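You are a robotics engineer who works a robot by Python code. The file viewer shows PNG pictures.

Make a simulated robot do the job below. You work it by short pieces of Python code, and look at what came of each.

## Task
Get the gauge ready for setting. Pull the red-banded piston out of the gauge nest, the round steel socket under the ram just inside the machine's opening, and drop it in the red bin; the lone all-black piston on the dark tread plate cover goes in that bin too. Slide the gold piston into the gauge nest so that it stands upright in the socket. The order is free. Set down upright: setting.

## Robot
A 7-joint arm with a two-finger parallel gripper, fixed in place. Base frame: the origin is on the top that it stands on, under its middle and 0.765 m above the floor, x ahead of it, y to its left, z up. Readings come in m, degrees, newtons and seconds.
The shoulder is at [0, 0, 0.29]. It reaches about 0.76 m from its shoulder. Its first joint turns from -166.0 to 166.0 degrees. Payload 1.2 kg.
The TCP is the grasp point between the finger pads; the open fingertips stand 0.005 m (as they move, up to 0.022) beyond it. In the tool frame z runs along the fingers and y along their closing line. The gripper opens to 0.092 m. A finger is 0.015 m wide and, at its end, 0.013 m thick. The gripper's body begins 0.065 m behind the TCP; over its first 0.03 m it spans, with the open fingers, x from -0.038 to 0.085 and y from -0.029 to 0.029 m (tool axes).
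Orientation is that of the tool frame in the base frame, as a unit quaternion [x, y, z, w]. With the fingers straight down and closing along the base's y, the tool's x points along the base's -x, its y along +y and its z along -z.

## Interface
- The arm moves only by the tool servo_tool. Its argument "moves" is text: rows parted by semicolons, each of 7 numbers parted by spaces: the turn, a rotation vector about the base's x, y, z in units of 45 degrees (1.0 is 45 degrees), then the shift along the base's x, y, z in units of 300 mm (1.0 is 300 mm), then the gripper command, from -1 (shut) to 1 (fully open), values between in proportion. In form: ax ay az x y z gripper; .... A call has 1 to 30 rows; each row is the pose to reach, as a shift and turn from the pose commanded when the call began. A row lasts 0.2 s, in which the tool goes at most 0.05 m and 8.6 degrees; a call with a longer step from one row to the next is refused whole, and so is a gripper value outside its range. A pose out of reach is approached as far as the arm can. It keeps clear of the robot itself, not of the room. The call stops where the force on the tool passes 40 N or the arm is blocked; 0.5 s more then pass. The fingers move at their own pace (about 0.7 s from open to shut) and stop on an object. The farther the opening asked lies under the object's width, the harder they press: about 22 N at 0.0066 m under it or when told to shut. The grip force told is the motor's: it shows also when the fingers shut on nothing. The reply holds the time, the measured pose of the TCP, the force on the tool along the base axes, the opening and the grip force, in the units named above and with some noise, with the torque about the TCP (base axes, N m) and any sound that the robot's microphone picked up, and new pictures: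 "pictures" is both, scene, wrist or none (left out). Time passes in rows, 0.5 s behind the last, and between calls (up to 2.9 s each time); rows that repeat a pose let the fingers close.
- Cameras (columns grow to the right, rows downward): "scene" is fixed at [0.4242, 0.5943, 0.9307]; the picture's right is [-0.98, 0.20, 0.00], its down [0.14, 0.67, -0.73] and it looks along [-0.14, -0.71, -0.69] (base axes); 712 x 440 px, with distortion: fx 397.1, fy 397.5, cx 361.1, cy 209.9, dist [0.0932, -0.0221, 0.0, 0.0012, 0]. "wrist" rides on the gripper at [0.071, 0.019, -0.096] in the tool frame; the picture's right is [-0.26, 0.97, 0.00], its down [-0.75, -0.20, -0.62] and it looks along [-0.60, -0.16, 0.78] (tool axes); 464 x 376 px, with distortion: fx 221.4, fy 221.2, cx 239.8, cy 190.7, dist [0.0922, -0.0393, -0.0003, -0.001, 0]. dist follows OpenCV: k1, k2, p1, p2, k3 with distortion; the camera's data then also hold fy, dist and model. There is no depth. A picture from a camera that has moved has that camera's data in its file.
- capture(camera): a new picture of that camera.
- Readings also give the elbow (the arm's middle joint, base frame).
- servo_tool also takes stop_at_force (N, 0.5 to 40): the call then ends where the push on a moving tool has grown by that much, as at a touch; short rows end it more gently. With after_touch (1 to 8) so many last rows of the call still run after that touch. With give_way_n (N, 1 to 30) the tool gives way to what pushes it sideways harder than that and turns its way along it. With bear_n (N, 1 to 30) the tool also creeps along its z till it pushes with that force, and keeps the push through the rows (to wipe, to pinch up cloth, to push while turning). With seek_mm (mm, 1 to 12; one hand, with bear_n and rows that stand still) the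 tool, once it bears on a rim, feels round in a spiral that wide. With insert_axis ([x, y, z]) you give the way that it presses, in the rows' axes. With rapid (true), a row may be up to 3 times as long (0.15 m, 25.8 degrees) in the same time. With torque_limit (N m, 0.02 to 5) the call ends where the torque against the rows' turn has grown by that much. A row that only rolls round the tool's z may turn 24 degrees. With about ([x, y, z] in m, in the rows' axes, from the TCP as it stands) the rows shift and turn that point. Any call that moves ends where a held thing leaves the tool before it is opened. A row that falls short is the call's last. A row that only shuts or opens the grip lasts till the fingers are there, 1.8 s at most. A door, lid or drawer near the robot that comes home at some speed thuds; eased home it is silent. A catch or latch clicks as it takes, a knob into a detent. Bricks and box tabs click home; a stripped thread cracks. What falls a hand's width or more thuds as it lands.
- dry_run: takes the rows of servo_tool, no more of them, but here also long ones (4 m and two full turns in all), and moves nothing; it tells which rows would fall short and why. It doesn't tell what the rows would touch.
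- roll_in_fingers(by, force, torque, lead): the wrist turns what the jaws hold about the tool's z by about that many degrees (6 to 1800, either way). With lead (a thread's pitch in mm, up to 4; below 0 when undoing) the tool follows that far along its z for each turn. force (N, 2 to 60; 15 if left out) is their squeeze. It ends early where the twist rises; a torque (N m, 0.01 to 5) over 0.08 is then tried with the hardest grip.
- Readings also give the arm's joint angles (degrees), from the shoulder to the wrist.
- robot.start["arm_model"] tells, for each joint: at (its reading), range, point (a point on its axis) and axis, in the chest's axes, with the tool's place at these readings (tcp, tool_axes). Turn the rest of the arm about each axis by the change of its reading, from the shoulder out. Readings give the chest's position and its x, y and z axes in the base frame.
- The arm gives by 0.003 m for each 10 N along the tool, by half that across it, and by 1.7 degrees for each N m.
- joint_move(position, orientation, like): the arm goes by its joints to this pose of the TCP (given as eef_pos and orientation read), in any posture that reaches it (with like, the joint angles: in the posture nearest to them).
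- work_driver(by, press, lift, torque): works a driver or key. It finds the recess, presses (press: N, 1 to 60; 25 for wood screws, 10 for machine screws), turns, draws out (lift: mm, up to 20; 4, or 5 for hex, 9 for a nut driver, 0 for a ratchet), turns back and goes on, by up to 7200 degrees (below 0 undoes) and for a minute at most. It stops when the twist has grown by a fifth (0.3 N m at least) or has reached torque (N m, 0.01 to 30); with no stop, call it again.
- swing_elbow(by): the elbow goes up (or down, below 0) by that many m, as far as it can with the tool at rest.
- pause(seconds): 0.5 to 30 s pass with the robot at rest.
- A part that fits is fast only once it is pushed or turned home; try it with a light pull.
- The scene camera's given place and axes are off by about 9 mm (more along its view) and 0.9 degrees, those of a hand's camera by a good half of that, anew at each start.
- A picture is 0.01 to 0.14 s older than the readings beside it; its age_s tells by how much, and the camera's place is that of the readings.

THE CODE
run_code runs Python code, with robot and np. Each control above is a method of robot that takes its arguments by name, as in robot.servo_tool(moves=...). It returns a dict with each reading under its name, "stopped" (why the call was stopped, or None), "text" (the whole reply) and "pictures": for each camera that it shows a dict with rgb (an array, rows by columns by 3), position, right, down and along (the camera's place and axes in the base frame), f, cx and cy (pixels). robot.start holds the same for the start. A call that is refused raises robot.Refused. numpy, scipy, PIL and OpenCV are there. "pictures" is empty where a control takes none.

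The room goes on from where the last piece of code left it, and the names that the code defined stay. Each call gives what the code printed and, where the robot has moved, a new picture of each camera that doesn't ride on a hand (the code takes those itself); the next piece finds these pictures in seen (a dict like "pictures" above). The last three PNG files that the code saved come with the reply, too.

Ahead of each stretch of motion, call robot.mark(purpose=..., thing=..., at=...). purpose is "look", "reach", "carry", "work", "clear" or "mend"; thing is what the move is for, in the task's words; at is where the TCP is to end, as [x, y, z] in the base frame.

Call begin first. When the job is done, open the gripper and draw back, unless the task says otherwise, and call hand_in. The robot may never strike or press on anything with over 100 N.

Request:
begin()

```text
The code runs in /workdir/runs/start0.
clock: 0.0
eef_pos: [0.1564, -0.225, 0.4775]
orientation: [0.0, 1.0, 0.0, 0.0]
contact_force: [-0.8, 0.1, 0.1]
torque: [0.01, -0.01, 0.0]
opening: 0.092
grasp_force: 0.1
joint angles: [52.5, -2.6, -2.4, 79.1, -0.8, 103.5, -54.2]
elbow: [0.0093, -0.0124, 0.5818]
chest position: [0.0004, 0.0002, 0.2901]
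chest axes: [[1.0, 0.0002, 0.0], [-0.0002, 1.0, 0.0], [0.0, 0.0, 1.0]]
at 0 s; pictures: scene
```

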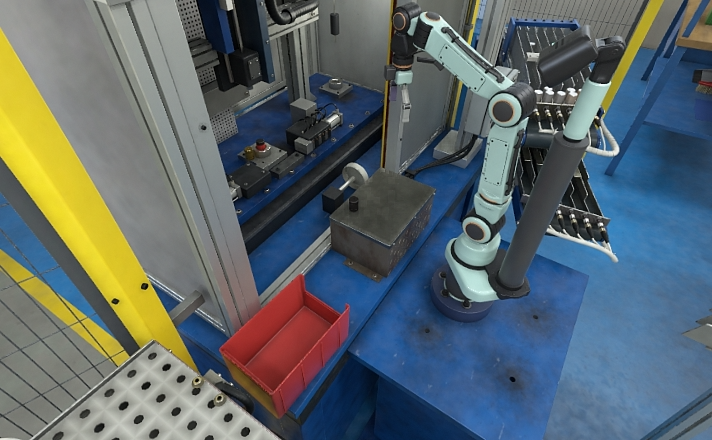

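```python
from PIL import Image
import cv2, json
print(robot.start.keys())
print(robot.start['text'])
print(robot.start['arm_model'])
s=robot.capture(camera='scene'); w=robot.capture(camera='wrist')
print(s.keys())
S0=s['pictures']['scene']; W0=w['pictures']['wrist']
print({k:v for k,v in S0.items() if k!='rgb'});print({k:v for k,v in W0.items() if k!='rgb'})
def save(p,name,box=None,k=2):
    a=p['rgb'] if isinstance(p,dict) else p
    im=Image.fromarray(np.asarray(a).astype(np.uint8))
    if box: im=im.crop(box)
    im=im.resize((int(im.width*k),int(im.height*k)),Image.LANCZOS); im.save(name)
save(S0,'s.png',k=2.2); save(W0,'w.png',k=2.5); save(S0,'s2.png',(200,60,440,260),5)
```

```text
dict_keys(['stopped', 'text', 'clock', 'eef_pos', 'orientation', 'contact_force', 'torque', 'opening', 'grasp_force', 'joint angles', 'elbow', 'chest position', 'chest axes', 'pictures', 'arm_model'])
clock: 0.0
eef_pos: [0.1564, -0.225, 0.4775]
orientation: [0.0, 1.0, 0.0, 0.0]
contact_force: [-0.8, 0.1, 0.1]
torque: [0.01, -0.01, 0.0]
opening: 0.092
grasp_force: 0.1
joint angles: [52.5, -2.6, -2.4, 79.1, -0.8, 103.5, -54.2]
elbow: [0.0093, -0.0124, 0.5818]
chest position: [0.0004, 0.0002, 0.2901]
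chest axes: [[1.0, 0.0002, 0.0], [-0.0002, 1.0, 0.0], [0.0, 0.0, 1.0]]
{'at': [52.52, -2.61, -2.41, 79.09, -0.76, 103.49, -54.18], 'range': [[-164.0, 164.0], [-84.0, 118.0], [-147.0, 147.0], [2.0, 147.0], [-84.0, 84.0], [-115.0, 115.0], [-172.0, 172.0]], 'point': [[0.0, 0.0, -0.1], [0.0, 0.0, 0.0], [-0.0024, 0.0031, 0.0869], [0.0092, -0.014, 0.2911], [0.1257, -0.1803, 0.3708], [0.1565, -0.2228, 0.3834], [0.1564, -0.2229, 0.3134]], 'axis': [[0.0, 0.0, -1.0], [0.7935, 0.6085, 0.0], [-0.0277, 0.0361, 0.999], [0.8184, 0.5747, 0.0019], [0.1359, -0.1902, -0.9723], [0.8109, 0.5852, -0.0012], [-0.0006, -0.0012, -1.0]], 'slides': [False, False, False, False, False, False, False], 'tcp': [0.1563, -0.2231, 0.1874], 'tool_axes': [[-1.0, 0.0001, 0.0006], [0.0001, 1.0, -0.0012], [-0.0006, -0.0012, -1.0]]}
dict_keys(['stopped', 'text', 'taken', 'pictures'])
{'position': array([0.4242, 0.5943, 0.9307]), 'right': array([-0.98  ,  0.1989,  0.    ]), 'down': array([ 0.1364,  0.6723, -0.7276]), 'along': array([-0.1447, -0.7131, -0.686 ]), 'f': 397.1, 'cx': 361.1, 'cy': 209.9, 'fy': 397.5, 'dist': array([ 0.0932, -0.0221,  0.    ,  0.0012,  0.    ]), 'model': 'radial', 'age_s': 0.091}
{'position': array([ 0.085 , -0.2041,  0.5728]), 'right': array([ 0.262 ,  0.9651, -0.0018]), 'down': array([ 0.7536, -0.2034,  0.625 ]), 'along': array([ 0.6028, -0.165 , -0.7807]), 'f': 221.4, 'cx': 239.8, 'cy': 190.7, 'fy': 221.2, 'dist': array([ 0.0922, -0.0393, -0.0003, -0.001 ,  0.    ]), 'model': 'radial', 'age_s': 0.07}
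at 0 s; pictures: s.png, w.png, s2.png
```

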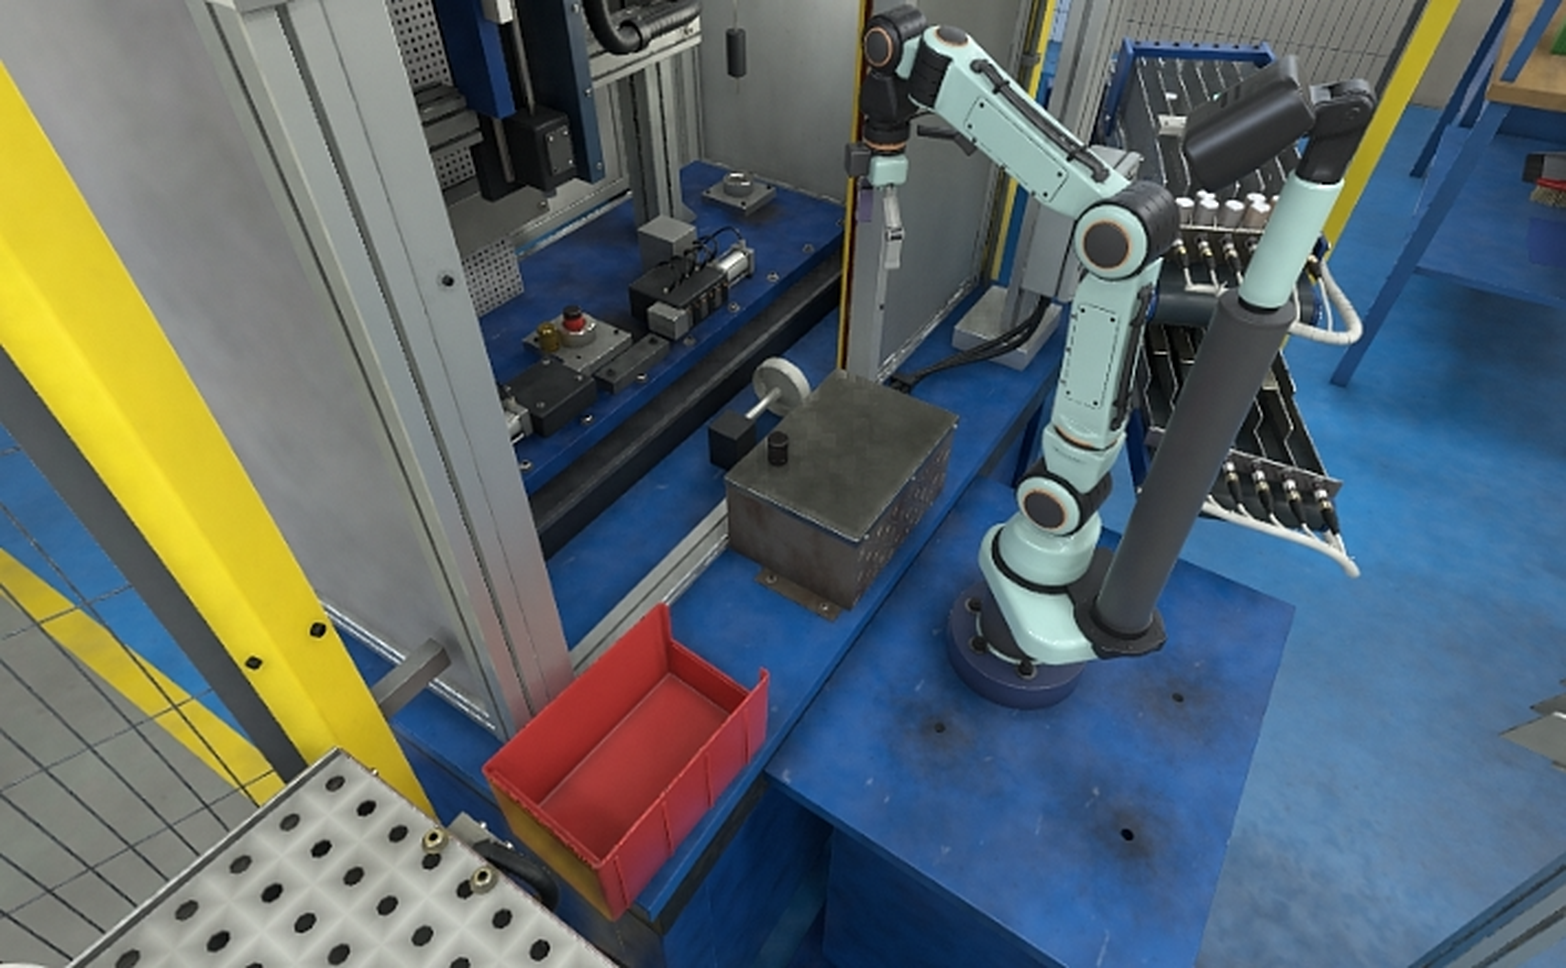

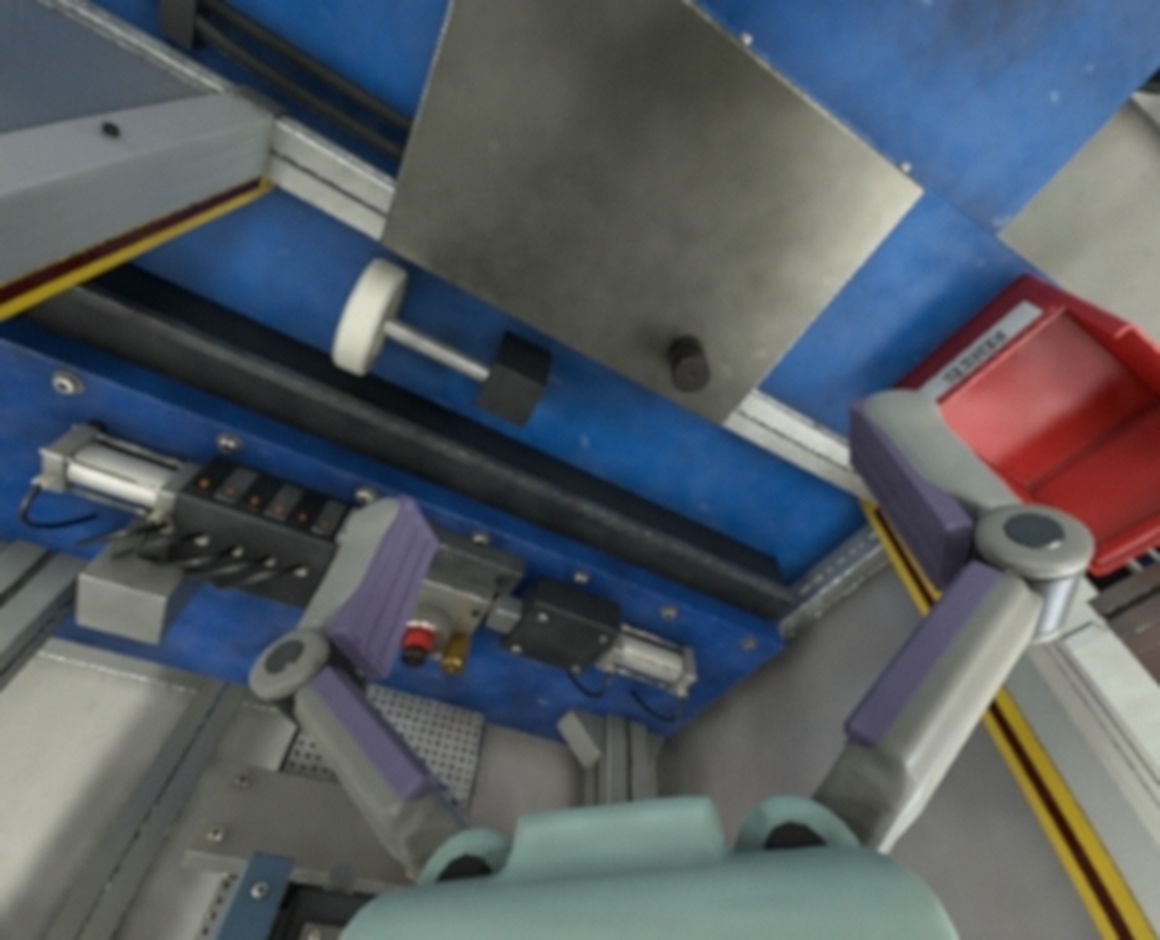

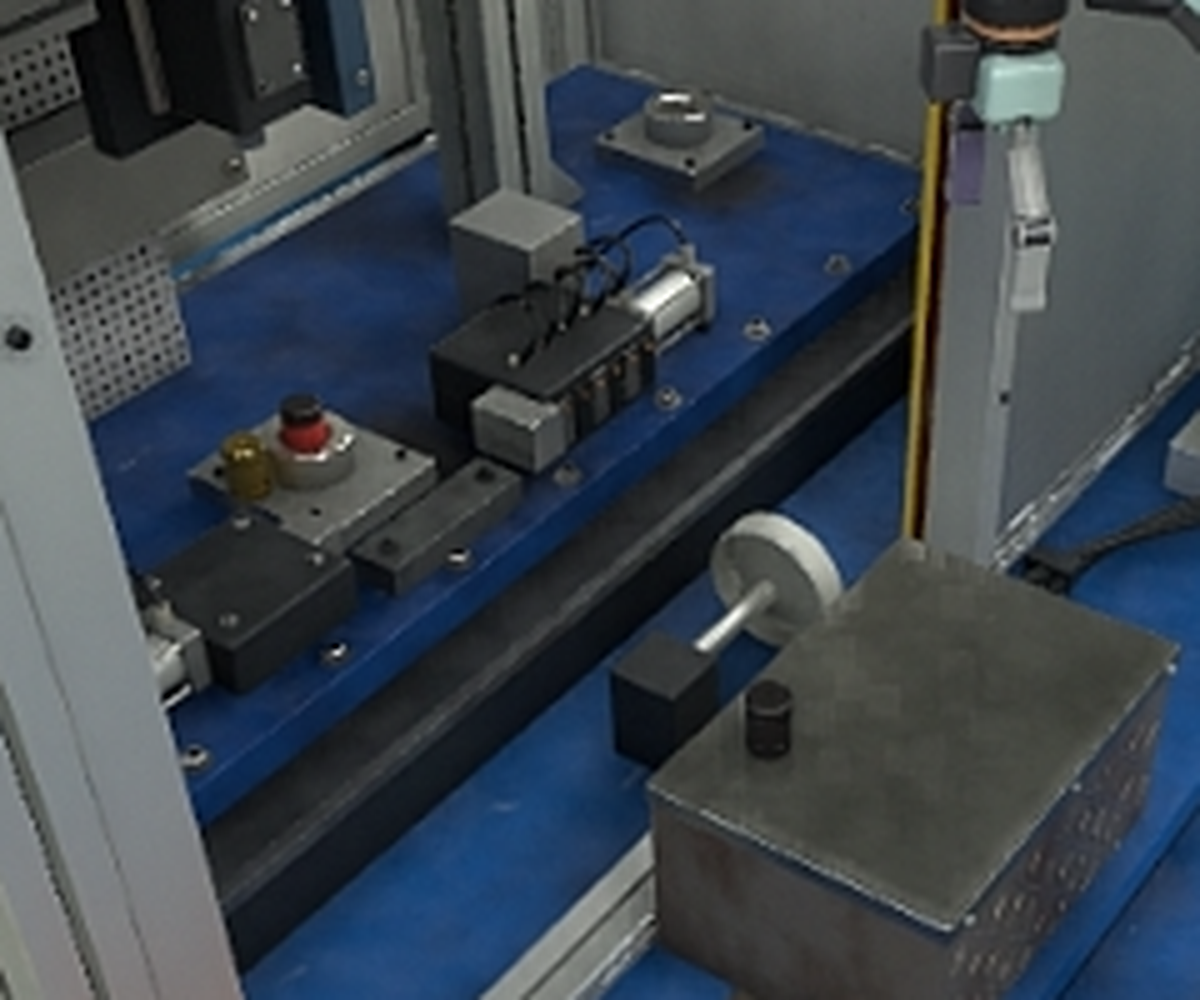

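```python
def KD(p): return np.array([[p['f'],0,p['cx']],[0,p.get('fy',p['f']),p['cy']],[0,0,1.]]),np.array(p['dist'],float)
def Rm(p): return np.array([p['right'],p['down'],p['along']],float)
def ray(p,uv):
    K,D=KD(p)
    n=cv2.undistortPointsIter(np.array([[uv]],float),K,D,None,None,(3,100,1e-9))[0,0]
    d=Rm(p).T@np.array([n[0],n[1],1]); return np.array(p['position'],float),d/np.linalg.norm(d)
def proj(p,X):
    K,D=KD(p); X=np.atleast_2d(np.array(X,float))
    c=(Rm(p)@(X-p['position']).T).T
    return cv2.projectPoints(c,np.zeros(3),np.zeros(3),K,D)[0][:,0].squeeze()
def tri(*obs):
    A=np.zeros((3,3));b=np.zeros(3);rs=[]
    for p,uv in obs:
        o,d=ray(p,uv);M=np.eye(3)-np.outer(d,d);A+=M;b+=M@o;rs.append((o,M))
    X=np.linalg.solve(A,b); return X,[round(float(np.linalg.norm(M@(X-o))),4) for o,M in rs]
def onz(p,uv,z):
    o,d=ray(p,uv);return o+d*(z-o[2])/d[2]
from PIL import ImageDraw
def crop(p,name,box,k,pts=None,step=10,gam=1.0):
    a=p['rgb'] if isinstance(p,dict) else p
    a=(255*(np.clip(np.asarray(a,float),0,255)/255)**gam).astype(np.uint8)
    im=Image.fromarray(a).crop(box); im=im.resize((im.width*k,im.height*k),Image.BICUBIC)
    d=ImageDraw.Draw(im)
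    for u in range(-(-box[0]//step)*step,box[2],step):
        x=(u-box[0]+.5)*k; d.line([(x,0),(x,8)],fill='yellow'); d.text((x+2,8),str(u),fill='yellow')
    for v in range(-(-box[1]//step)*step,box[3],step):
        y=(v-box[1]+.5)*k; d.line([(0,y),(8,y)],fill='yellow'); d.text((10,y-4),str(v),fill='yellow')
    if pts is not None:
        for u,v in np.atleast_2d(pts):
            x=(u-box[0]+.5)*k;y=(v-box[1]+.5)*k; d.ellipse([x-1.5,y-1.5,x+1.5,y+1.5],fill='lime')
    im.save(name)
def avg(cam,n=8):
    ps=[robot.capture(camera=cam)['pictures'][cam] for i in range(n)]
    p=dict(ps[-1]); p['rgb']=np.mean([q['rgb'].astype(float) for q in ps],0)
    for k in ['position','right','down','along']: p[k]=np.mean([q[k] for q in ps],0)
    return p
S0=avg('scene');W0=avg('wrist')
crop(S0,'a.png',(225,125,305,195),14,gam=.75); crop(W0,'b.png',(140,190,260,290),10,gam=.75); crop(S0,'c.png',(160,0,360,140),7,gam=.7)
```

```text
at 0 s; pictures: a.png, b.png, c.png
```

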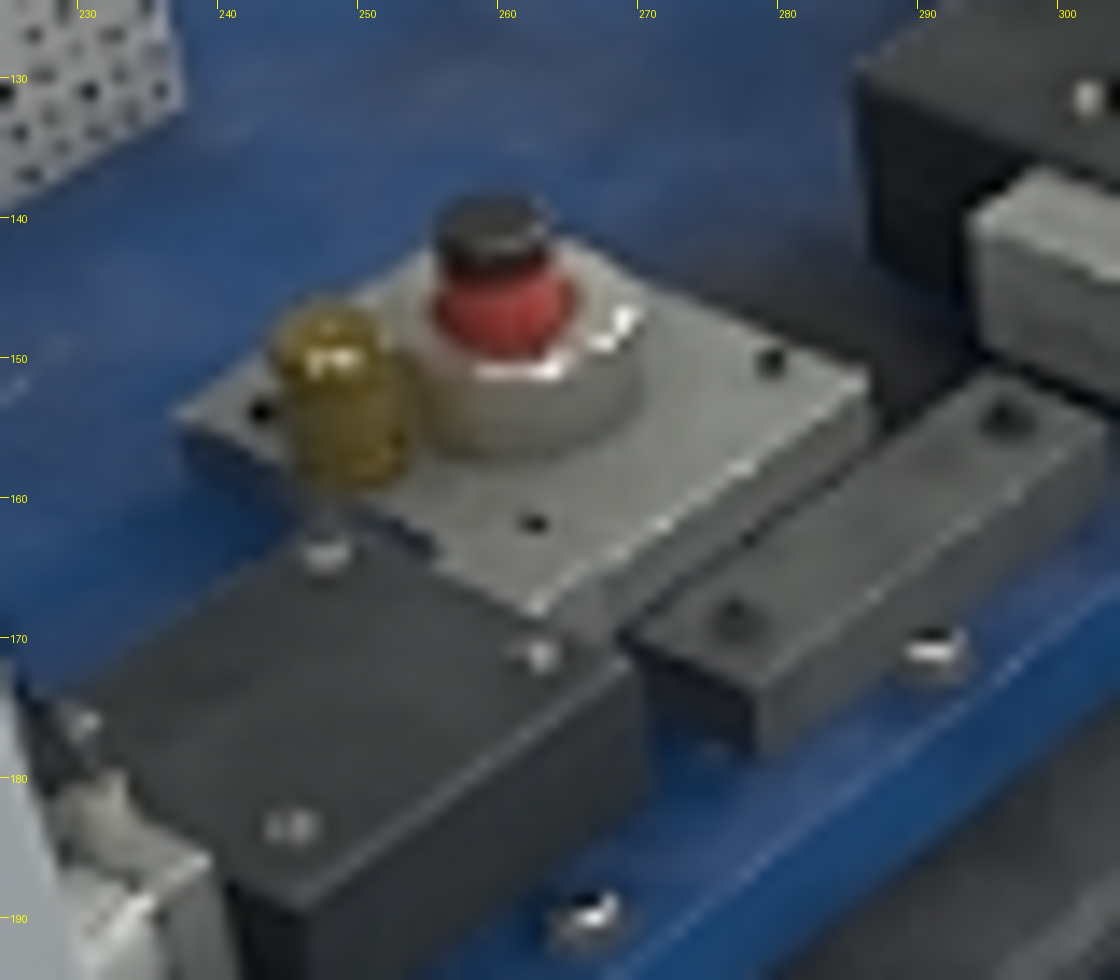

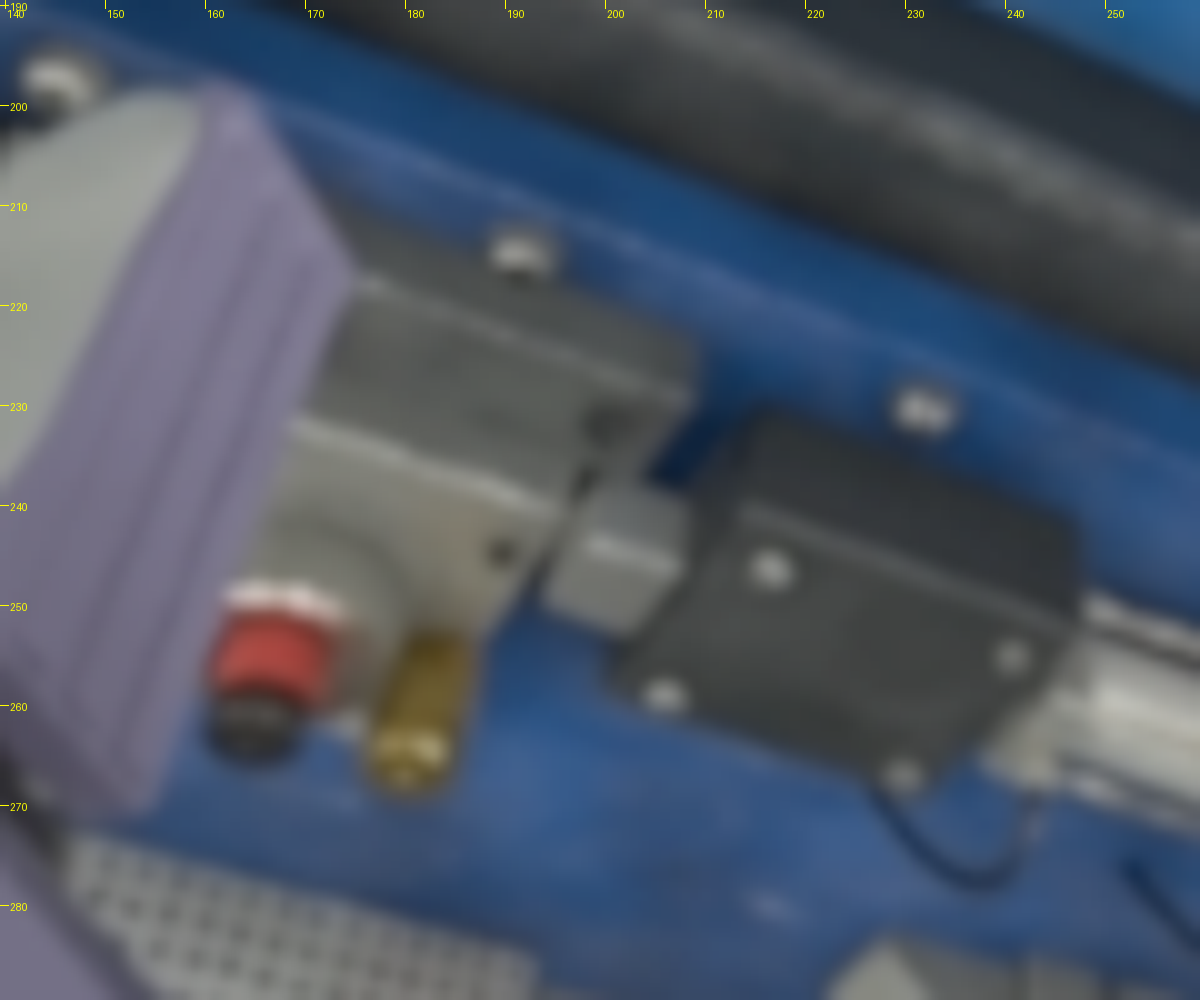

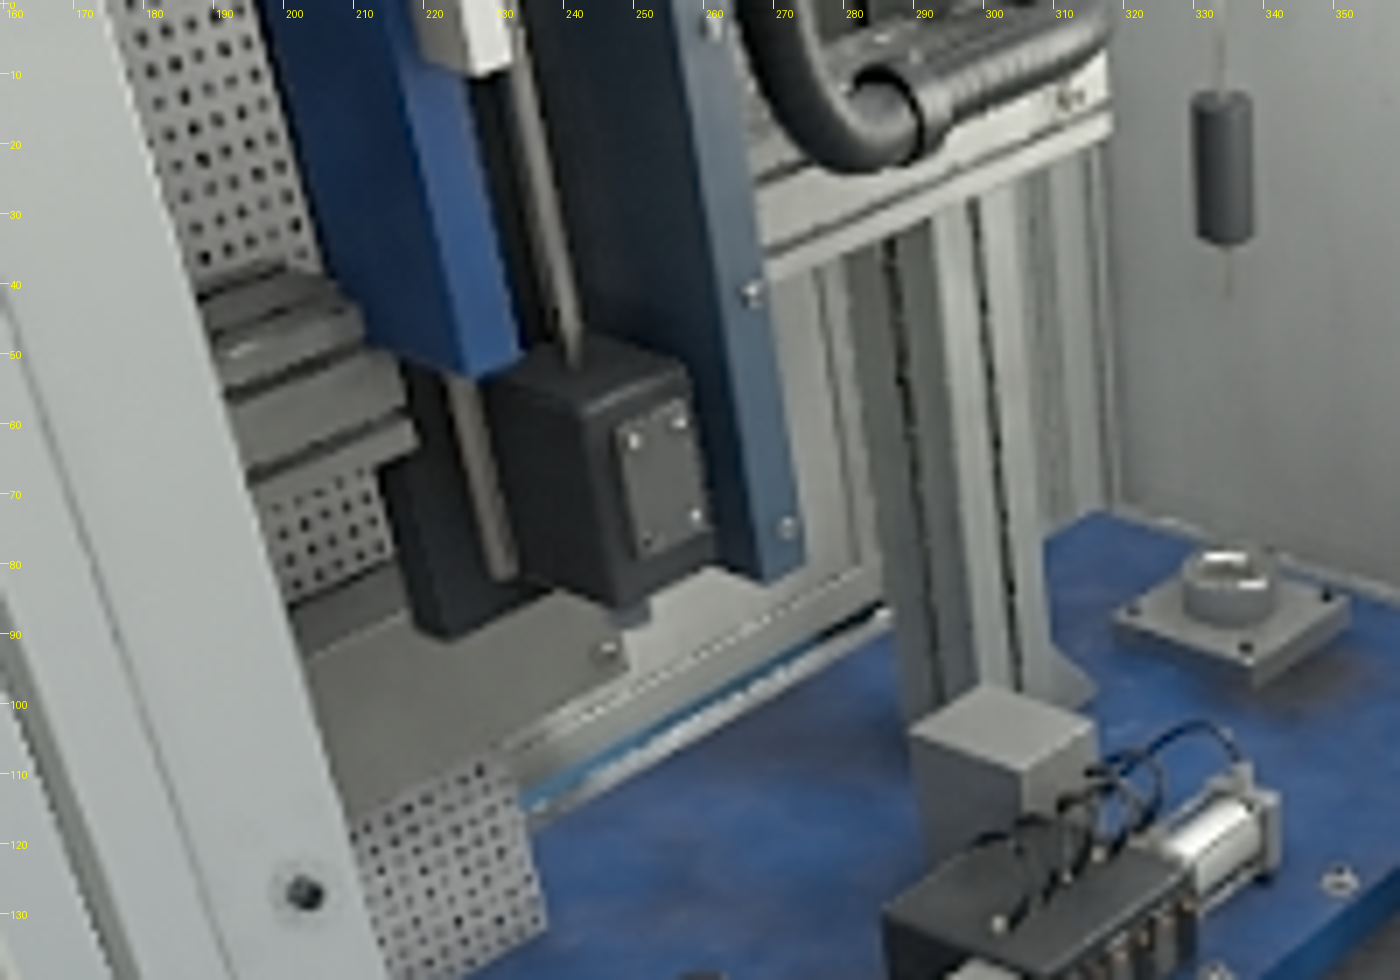

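```python
crop(S0,'a.png',(315,150,445,290),8,gam=.75); crop(W0,'b.png',(120,40,400,210),5,gam=.8); crop(S0,'c.png',(200,260,370,430),6,gam=.8)
for n,a,b in [('redtop',(259.5,140.7),(164.8,262.5)),('goldtop',(248,148.5),(180.3,265.5)),('hole',(262.6,161.8),(189.7,244.7)),('scr1',(263,171.2),(216.6,246.3)),('scr2',(247.7,164),(205.8,259)),('scr3',(245.3,183.5),(240.6,255.2)),('scr4',(230.5,176),(229.8,267)),('bolt',(266.5,189.8),(231.8,230.5)),('bolt2',(291,171),(191.5,215)),('blk',(277,168.6),(199.8,231.8))]:
    print(n,*tri((S0,a),(W0,b)))
```

```text
redtop [ 0.52823603 -0.52496741  0.22538973] [0.0067, 0.0067]
goldtop [ 0.56520445 -0.50078391  0.21632826] [0.0061, 0.0061]
hole [ 0.52692843 -0.46446821  0.1846022 ] [0.0049, 0.0049]
scr1 [ 0.52402227 -0.38404609  0.20834079] [0.0051, 0.0051]
scr2 [ 0.56780428 -0.42958222  0.20825965] [0.0056, 0.0056]
scr3 [ 0.57389734 -0.33304553  0.2106844 ] [0.0051, 0.0051]
scr4 [ 0.61522022 -0.37513951  0.21229831] [0.0059, 0.0059]
bolt [ 0.5214137  -0.34411399  0.16782105] [0.004, 0.004]
bolt2 [ 0.44421582 -0.42989683  0.16087343] [0.0039, 0.0039]
blk [ 0.48476702 -0.41896933  0.1852002 ] [0.0044, 0.0044]
at 0 s; pictures: a.png, b.png, c.png
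```

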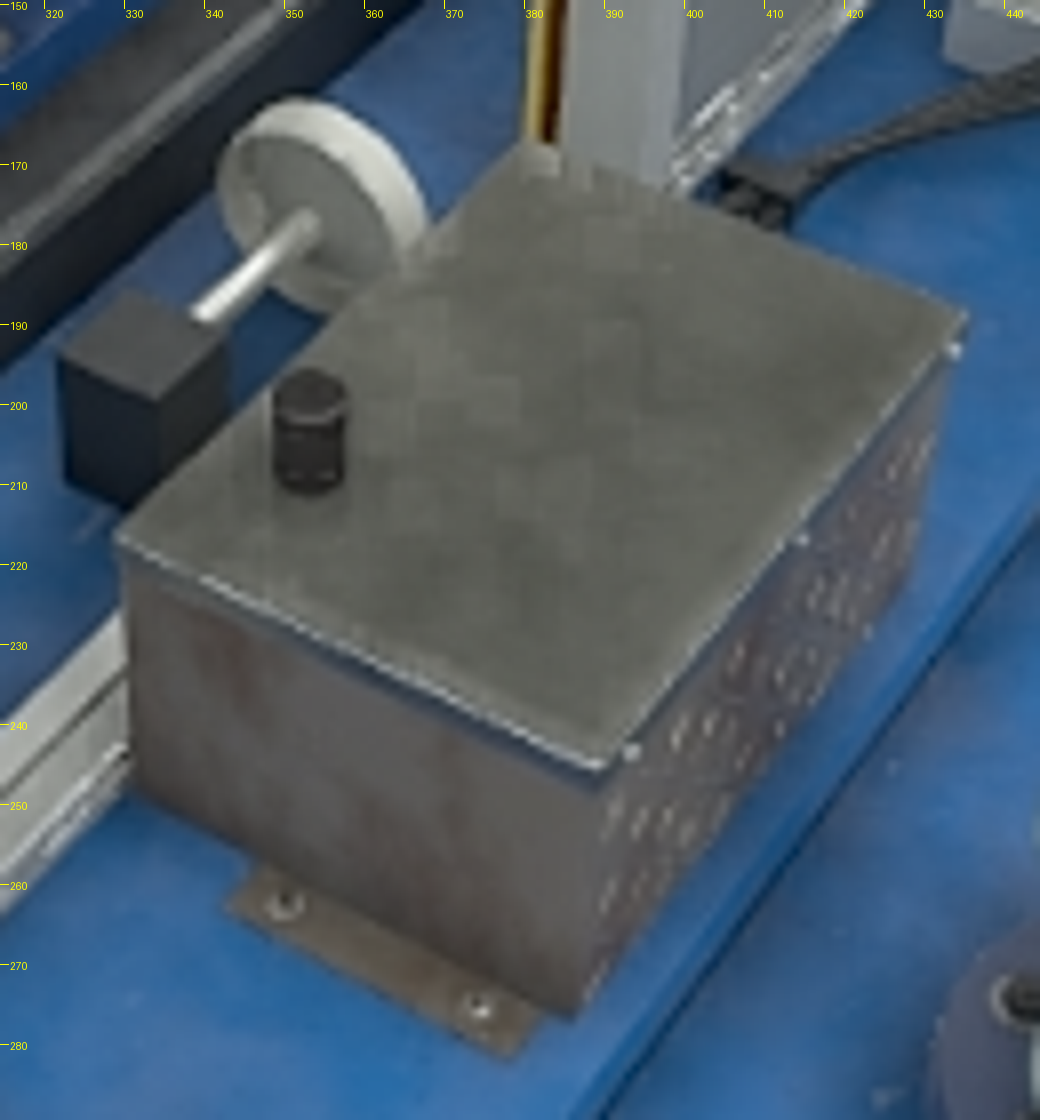

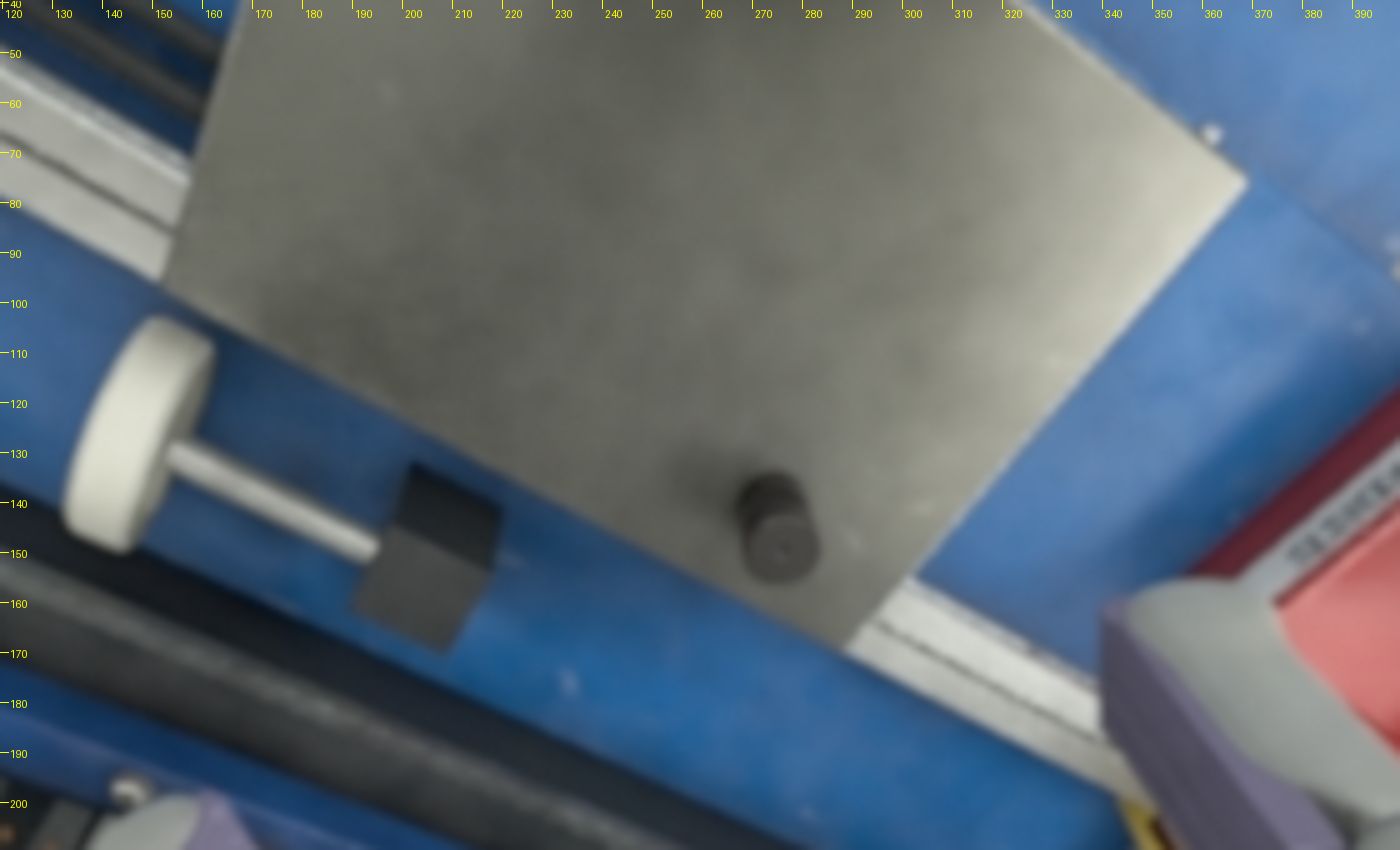

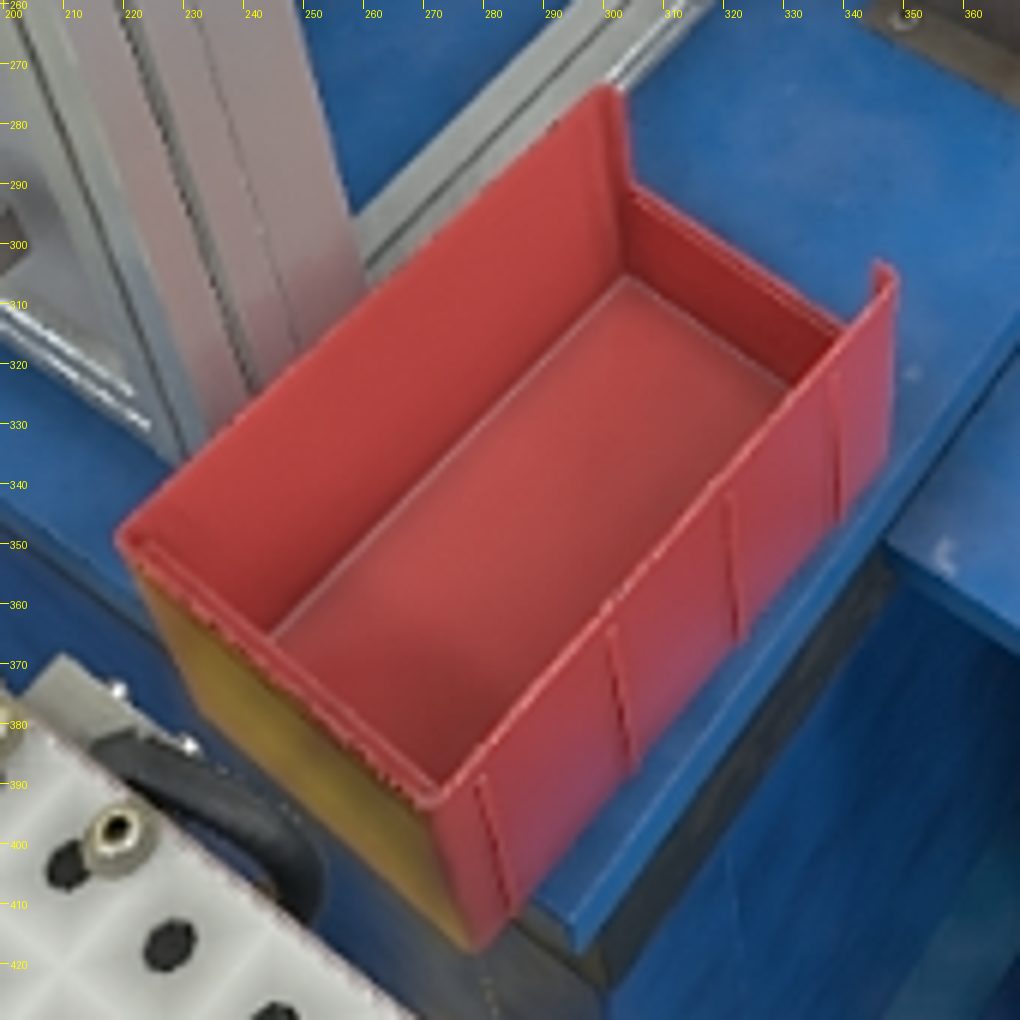

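```python
np.set_printoptions(precision=4,suppress=True,linewidth=150)
for n,a,b in [('blacktop',(353.2,198.6),(276.2,149)),('c1',(328.8,216.6),(288.3,170)),('c2',(389,245.5),(369.3,75.7)),('c3',(379,167.3),(151.5,96.3)),('scr',(393.5,243.3),(362,66.3)),('blockc',(333.7,199.5),(207.8,170.3))]:
    print(n,*tri((S0,a),(W0,b)))
crop(W0,'b.png',(330,90,464,260),6,gam=.8)
crop(W0,'c.png',(0,200,464,376),3,gam=.7)
crop(S0,'a.png',(370,0,560,330),4,gam=.8)
```

```text
blacktop [ 0.2852 -0.1925  0.2186] [0.0013, 0.0013]
c1 [ 0.3575 -0.174   0.1841] [0.0006, 0.0006]
c2 [ 0.221  -0.0362  0.1868] [0.0045, 0.0045]
c3 [ 0.1632 -0.388   0.1581] [0.0038, 0.0038]
scr [ 0.2063 -0.0458  0.1814] [0.0047, 0.0047]
blockc [ 0.337  -0.3446  0.1124] [0.0217, 0.0217]
at 0 s; pictures: b.png, c.png, a.png
```

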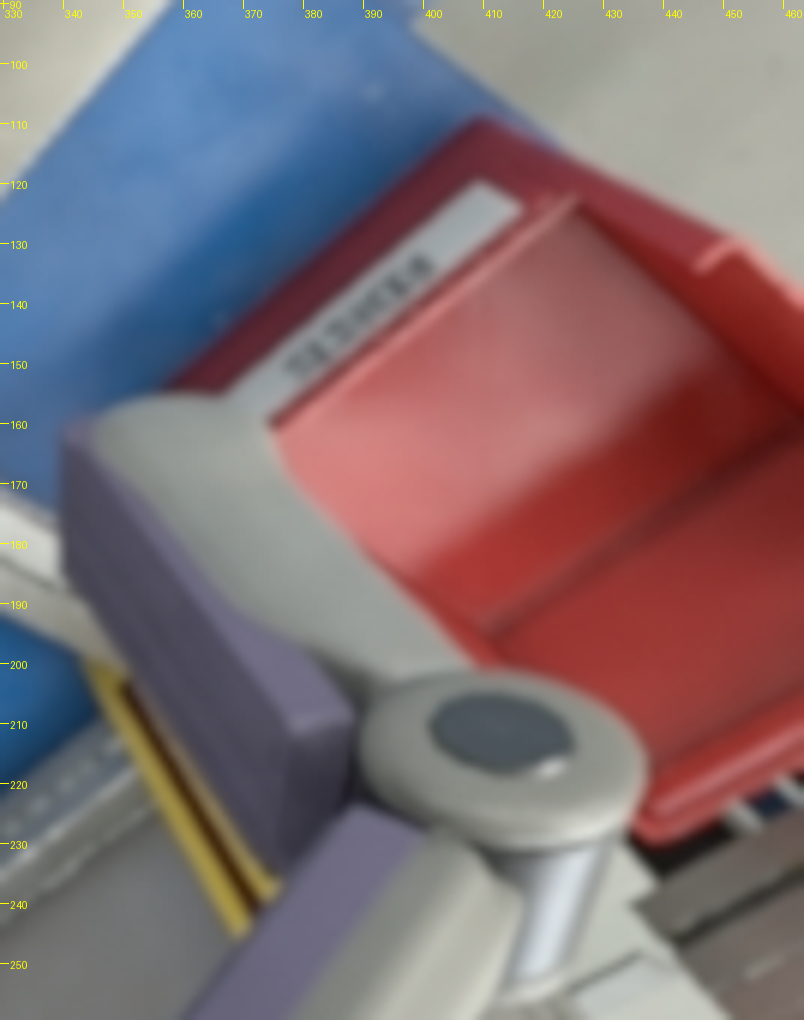

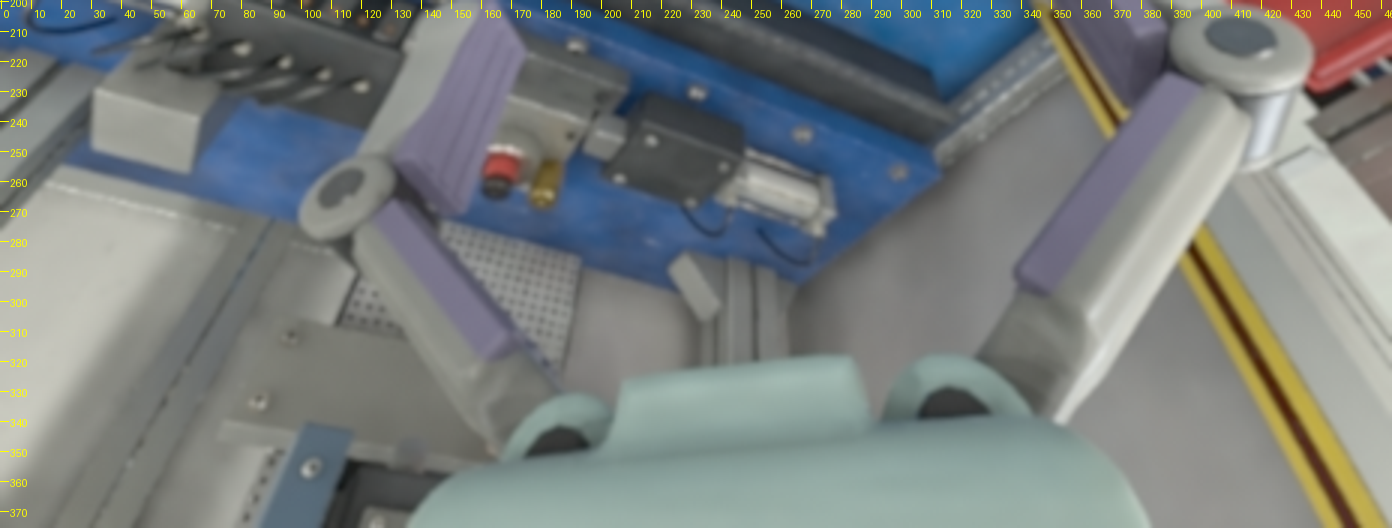

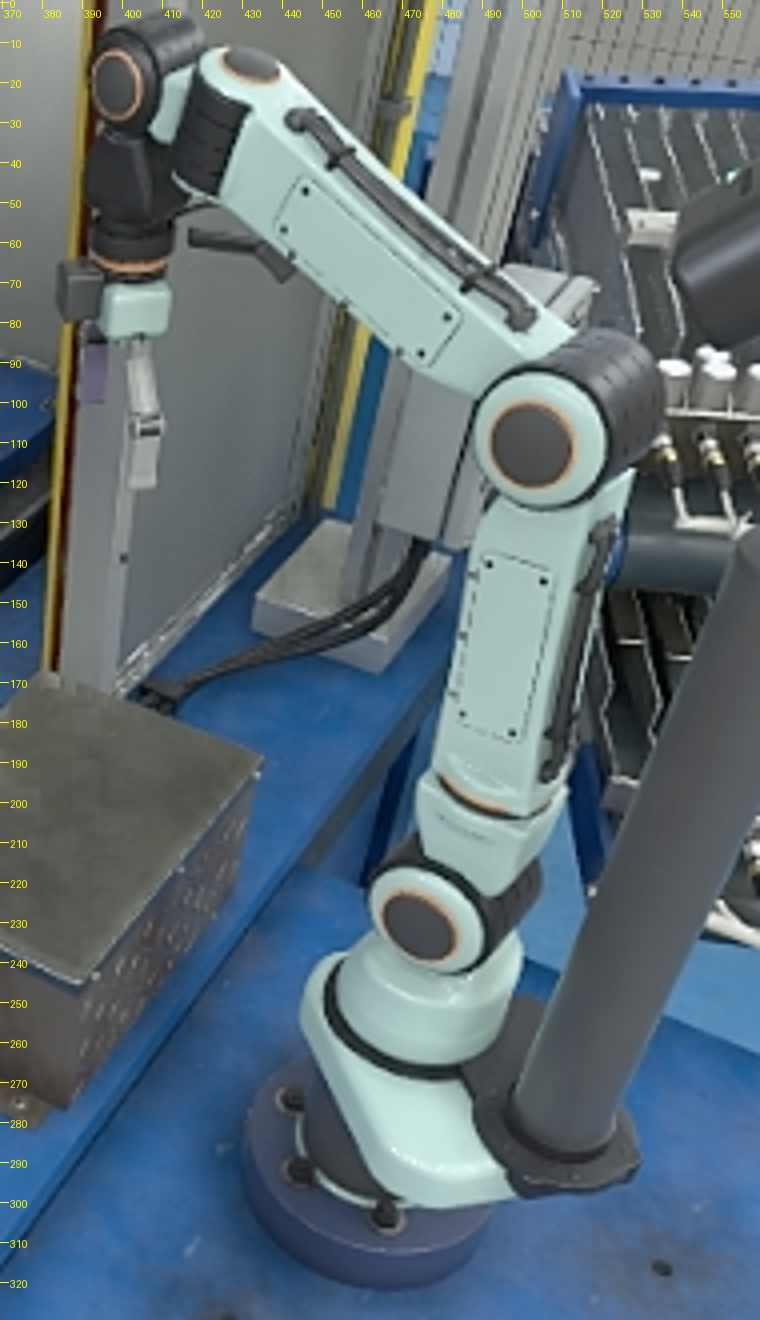

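```python
from scipy.spatial.transform import Rotation as Rot, Slerp
from scipy.interpolate import CubicSpline, PchipInterpolator
for n,a,b in [('ramtip',(249.7,87.5),(136.5,348.5)),('bluescrew',(271.8,74.8),(102.3,355.2)),('bluecorner',(274.3,80),(100.5,340.7)),('bluecorner2',(268.8,82.5),(116,343)),('pl screw',(246.3,92.3),(96,311.5)),('bin front tip',(346,303.3),(445.5,134.5)),('bin far corner',(219,349),(437,229)),('binfloor',(243.5,366.5),(410,194))]:
    print(n,*tri((S0,a),(W0,b)))
Q0=Rot.from_quat([0,1,0,0])
CMD={'p':np.array(robot.start['eef_pos'],float),'R':Q0,'g':1.0}
def G(op): return float(np.clip(op/0.046-1,-1,1))
def down(yaw): return Rot.from_euler('z',yaw,degrees=True)*Q0
def fwd(az,pitch):
    a,p=np.radians([az,pitch]); z=np.array([np.cos(a)*np.cos(p),np.sin(a)*np.cos(p),-np.sin(p)]); x=np.array([np.cos(a)*np.sin(p),np.sin(a)*np.sin(p),np.cos(p)])
    return Rot.from_matrix(np.c_[x,np.cross(z,x),z])
# nominal hand-eye
Rt=Q0.as_matrix(); HE_t=Rt.T@(W0['position']-CMD['p']); HE_R=Rt.T@Rm(W0).T
print(HE_t,HE_R)
def camat(p,R):
    M=R.as_matrix(); c=dict(W0); A=M@HE_R
    c.update(position=p+M@HE_t,right=A[:,0],down=A[:,1],along=A[:,2]); return c
for yaw in (0,20,30,45):
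    c=camat(np.array([.275,-.195,.31]),down(yaw))
    print(yaw,proj(c,[[.528,-.525,.22],[.285,-.1925,.2186],[.42,.1,.1],[.3575,-.174,.184]]).round().tolist())
```

```text
ramtip [ 0.5213 -0.5198  0.4094] [0.0106, 0.0106]
bluescrew [ 0.4545 -0.53    0.4365] [0.0106, 0.0106]
bluecorner [ 0.4505 -0.5418  0.4159] [0.011, 0.011]
bluecorner2 [ 0.4667 -0.5236  0.4172] [0.01, 0.01]
pl screw [ 0.5501 -0.6861  0.3124] [0.0087, 0.0087]
bin front tip [0.3575 0.1037 0.1844] [0.0009, 0.0009]
bin far corner [0.6227 0.152  0.186 ] [0.0032, 0.0032]
binfloor [0.5953 0.1441 0.0822] [0.0022, 0.0022]
[ 0.0714  0.0209 -0.0953] [[-0.262  -0.7536 -0.6028]
 [ 0.9651 -0.2034 -0.165 ]
 [ 0.0018 -0.625   0.7807]]
0 [[92.0, 307.0], [244.0, 133.0], [471.0, 131.0], [274.0, 172.0]]
20 [[-8.0, 273.0], [240.0, 134.0], [405.0, 190.0], [250.0, 179.0]]
30 [[-65.0, 243.0], [238.0, 134.0], [374.0, 210.0], [238.0, 179.0]]
45 [[-114.0, 178.0], [235.0, 134.0], [330.0, 230.0], [220.0, 177.0]]
at 0 s; pictures: none, as the robot has not moved
```

```python
LOG=[]
def plan(wps,vmax=0.042,wmax=7.6,nmin=2,ease=True,p0=None):
    """wps: list of (p,R,g); smooth path through them -> list of (p,R,g) rows"""
    st=p0 or (CMD['p'],CMD['R'],CMD['g'])
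    P=np.array([st[0]]+[np.array(w[0],float) for w in wps]); Rs=Rot.concatenate([st[1]]+[w[1] for w in wps]); Gs=np.array([st[2]]+[w[2] for w in wps])
    d=[max(np.linalg.norm(P[i+1]-P[i])/vmax,np.degrees((Rs[i+1]*Rs[i].inv()).magnitude())/wmax,1e-3) for i in range(len(P)-1)]
    t=np.r_[0,np.cumsum(d)]
    fp=PchipInterpolator(t,P) if len(t)>2 else (lambda s:np.array([np.interp(s,t,P[:,k]) for k in range(3)]).T)
    fr=Slerp(t,Rs)
    ss=np.linspace(0,t[-1],600); pp=fp(ss); rr=fr(ss)
    c=np.r_[0,np.cumsum(np.maximum(np.linalg.norm(np.diff(pp,axis=0),axis=1)/vmax,np.degrees((rr[1:]*rr[:-1].inv()).magnitude())/wmax)+1e-9)]
    n=max(nmin,int(np.ceil(c[-1])))
    while True:
        w=np.ones(n)
        if ease and n>=3:
            w[0]=.5;w[-1]=.35
            if n>=5: w[-2]=.75
        if c[-1]/w.sum()<=1.0001: break
        n+=1
    s=np.clip(np.interp(np.cumsum(w)/w.sum()*c[-1],c,ss),0,t[-1])
    return [(fp(np.array([x]))[0],fr(x),float(np.interp(x,t,Gs))) for x in s]
def txt(rows):
    o=[]
    for p,R,g in rows:
        rv=np.degrees((R*CMD['R'].inv()).as_rotvec())/45; d=(p-CMD['p'])/.3
        o.append(' '.join('%.5f'%x for x in [*rv,*d,g]))
    return '; '.join(o)
def show(r):
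    print({k:r.get(k) for k in ['stopped','clock','eef_pos','orientation','contact_force','torque','opening','grasp_force','joint angles','elbow']})
def run(rows,**kw):
    r=robot.servo_tool(moves=txt(rows),**kw); LOG.append(r)
    if r['stopped']:
        CMD.update(p=np.array(r['eef_pos'],float),R=Rot.from_quat(r['orientation']),g=rows[-1][2]); print(r['text'])
    else:
        CMD.update(p=np.array(rows[-1][0]),R=rows[-1][1],g=rows[-1][2]); show(r)
    return r
def dry(rows):
    r=robot.dry_run(moves=txt(rows)); print(r['text']); return r
rows=plan([([.280,-.194,.30],down(45),G(.06))]); print(len(rows)); dry(rows)
robot.mark(purpose='reach',thing='all-black piston',at=[.285,-.1925,.203])
r=run(rows)
W1=avg('wrist');S1=avg('scene'); W1['r']=r
print({k:v for k,v in W1.items() if k not in('rgb','r')})
crop(W1,'w.png',(0,0,464,376),3,step=20,gam=.8,pts=proj(W1,[[.2852,-.1925,.2186],CMD['p']]))
```

```text
8
every row is in reach
{'stopped': None, 'clock': 2.5, 'eef_pos': [0.2791, -0.1921, 0.2988], 'orientation': [-0.382, 0.924, 0.0, -0.001], 'contact_force': [0.1, 0.8, -0.5], 'torque': [-0.02, 0.02, 0.0], 'opening': 0.06, 'grasp_force': 0.6, 'joint angles': [39.2, 9.7, 5.6, 102.6, 2.7, 67.8, -81.1], 'elbow': [0.0632, -0.0463, 0.5703]}
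{'position': array([ 0.2157, -0.2299,  0.3963]), 'right': array([-0.4955,  0.8686,  0.0012]), 'down': array([0.6792, 0.3866, 0.6238]), 'along': array([ 0.5414,  0.31  , -0.7815]), 'f': 221.4, 'cx': 239.8, 'cy': 190.7, 'fy': 221.2, 'dist': array([ 0.0922, -0.0393, -0.0003, -0.001 ,  0.    ]), 'model': 'radial', 'age_s': 0.076}
at 3 s; pictures: scene, w.png
```

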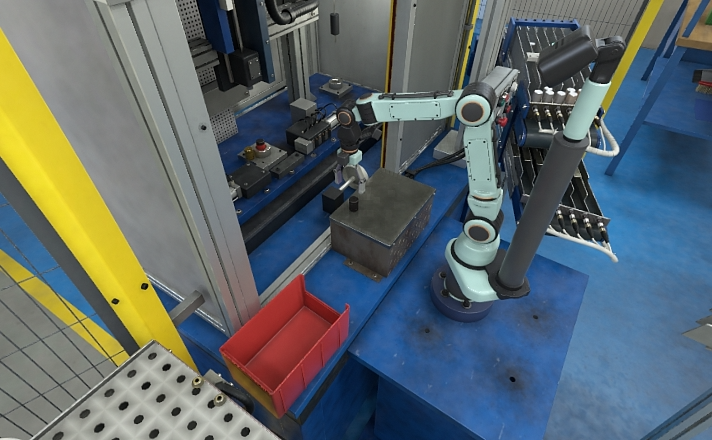

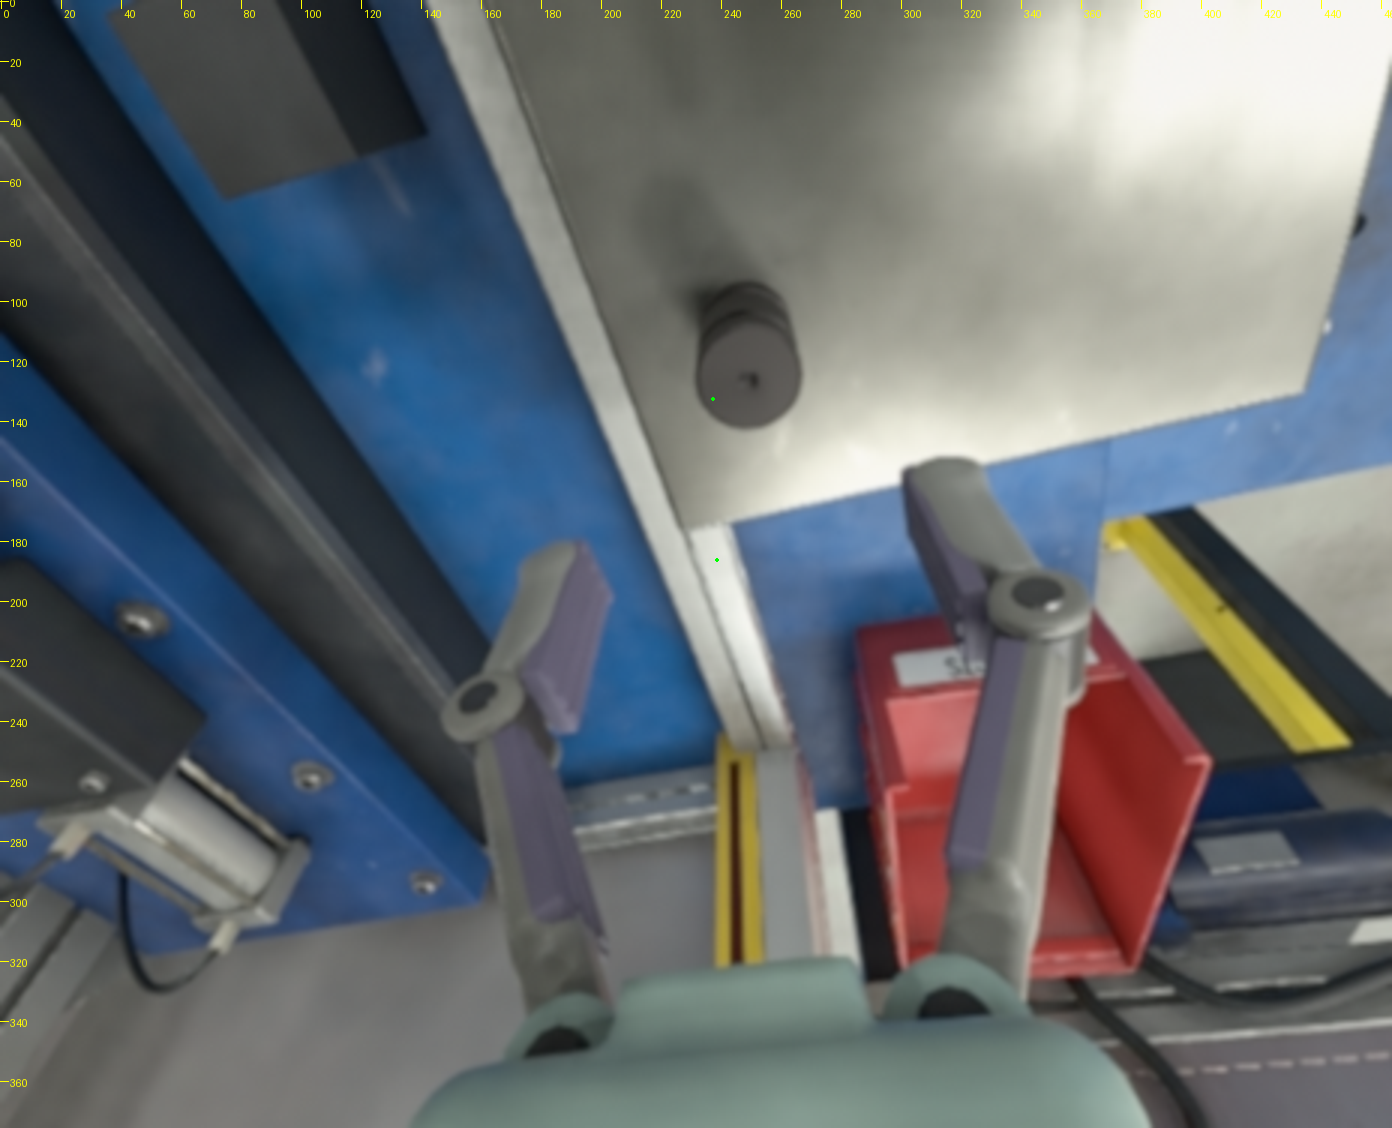

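```python
crop(W1,'a.png',(180,80,340,210),8,gam=.8); crop(W1,'b.png',(270,110,464,340),5,gam=.8); crop(W1,'c.png',(0,180,220,340),6,gam=.7)
```

```text
at 3 s; pictures: a.png, b.png, c.png
```

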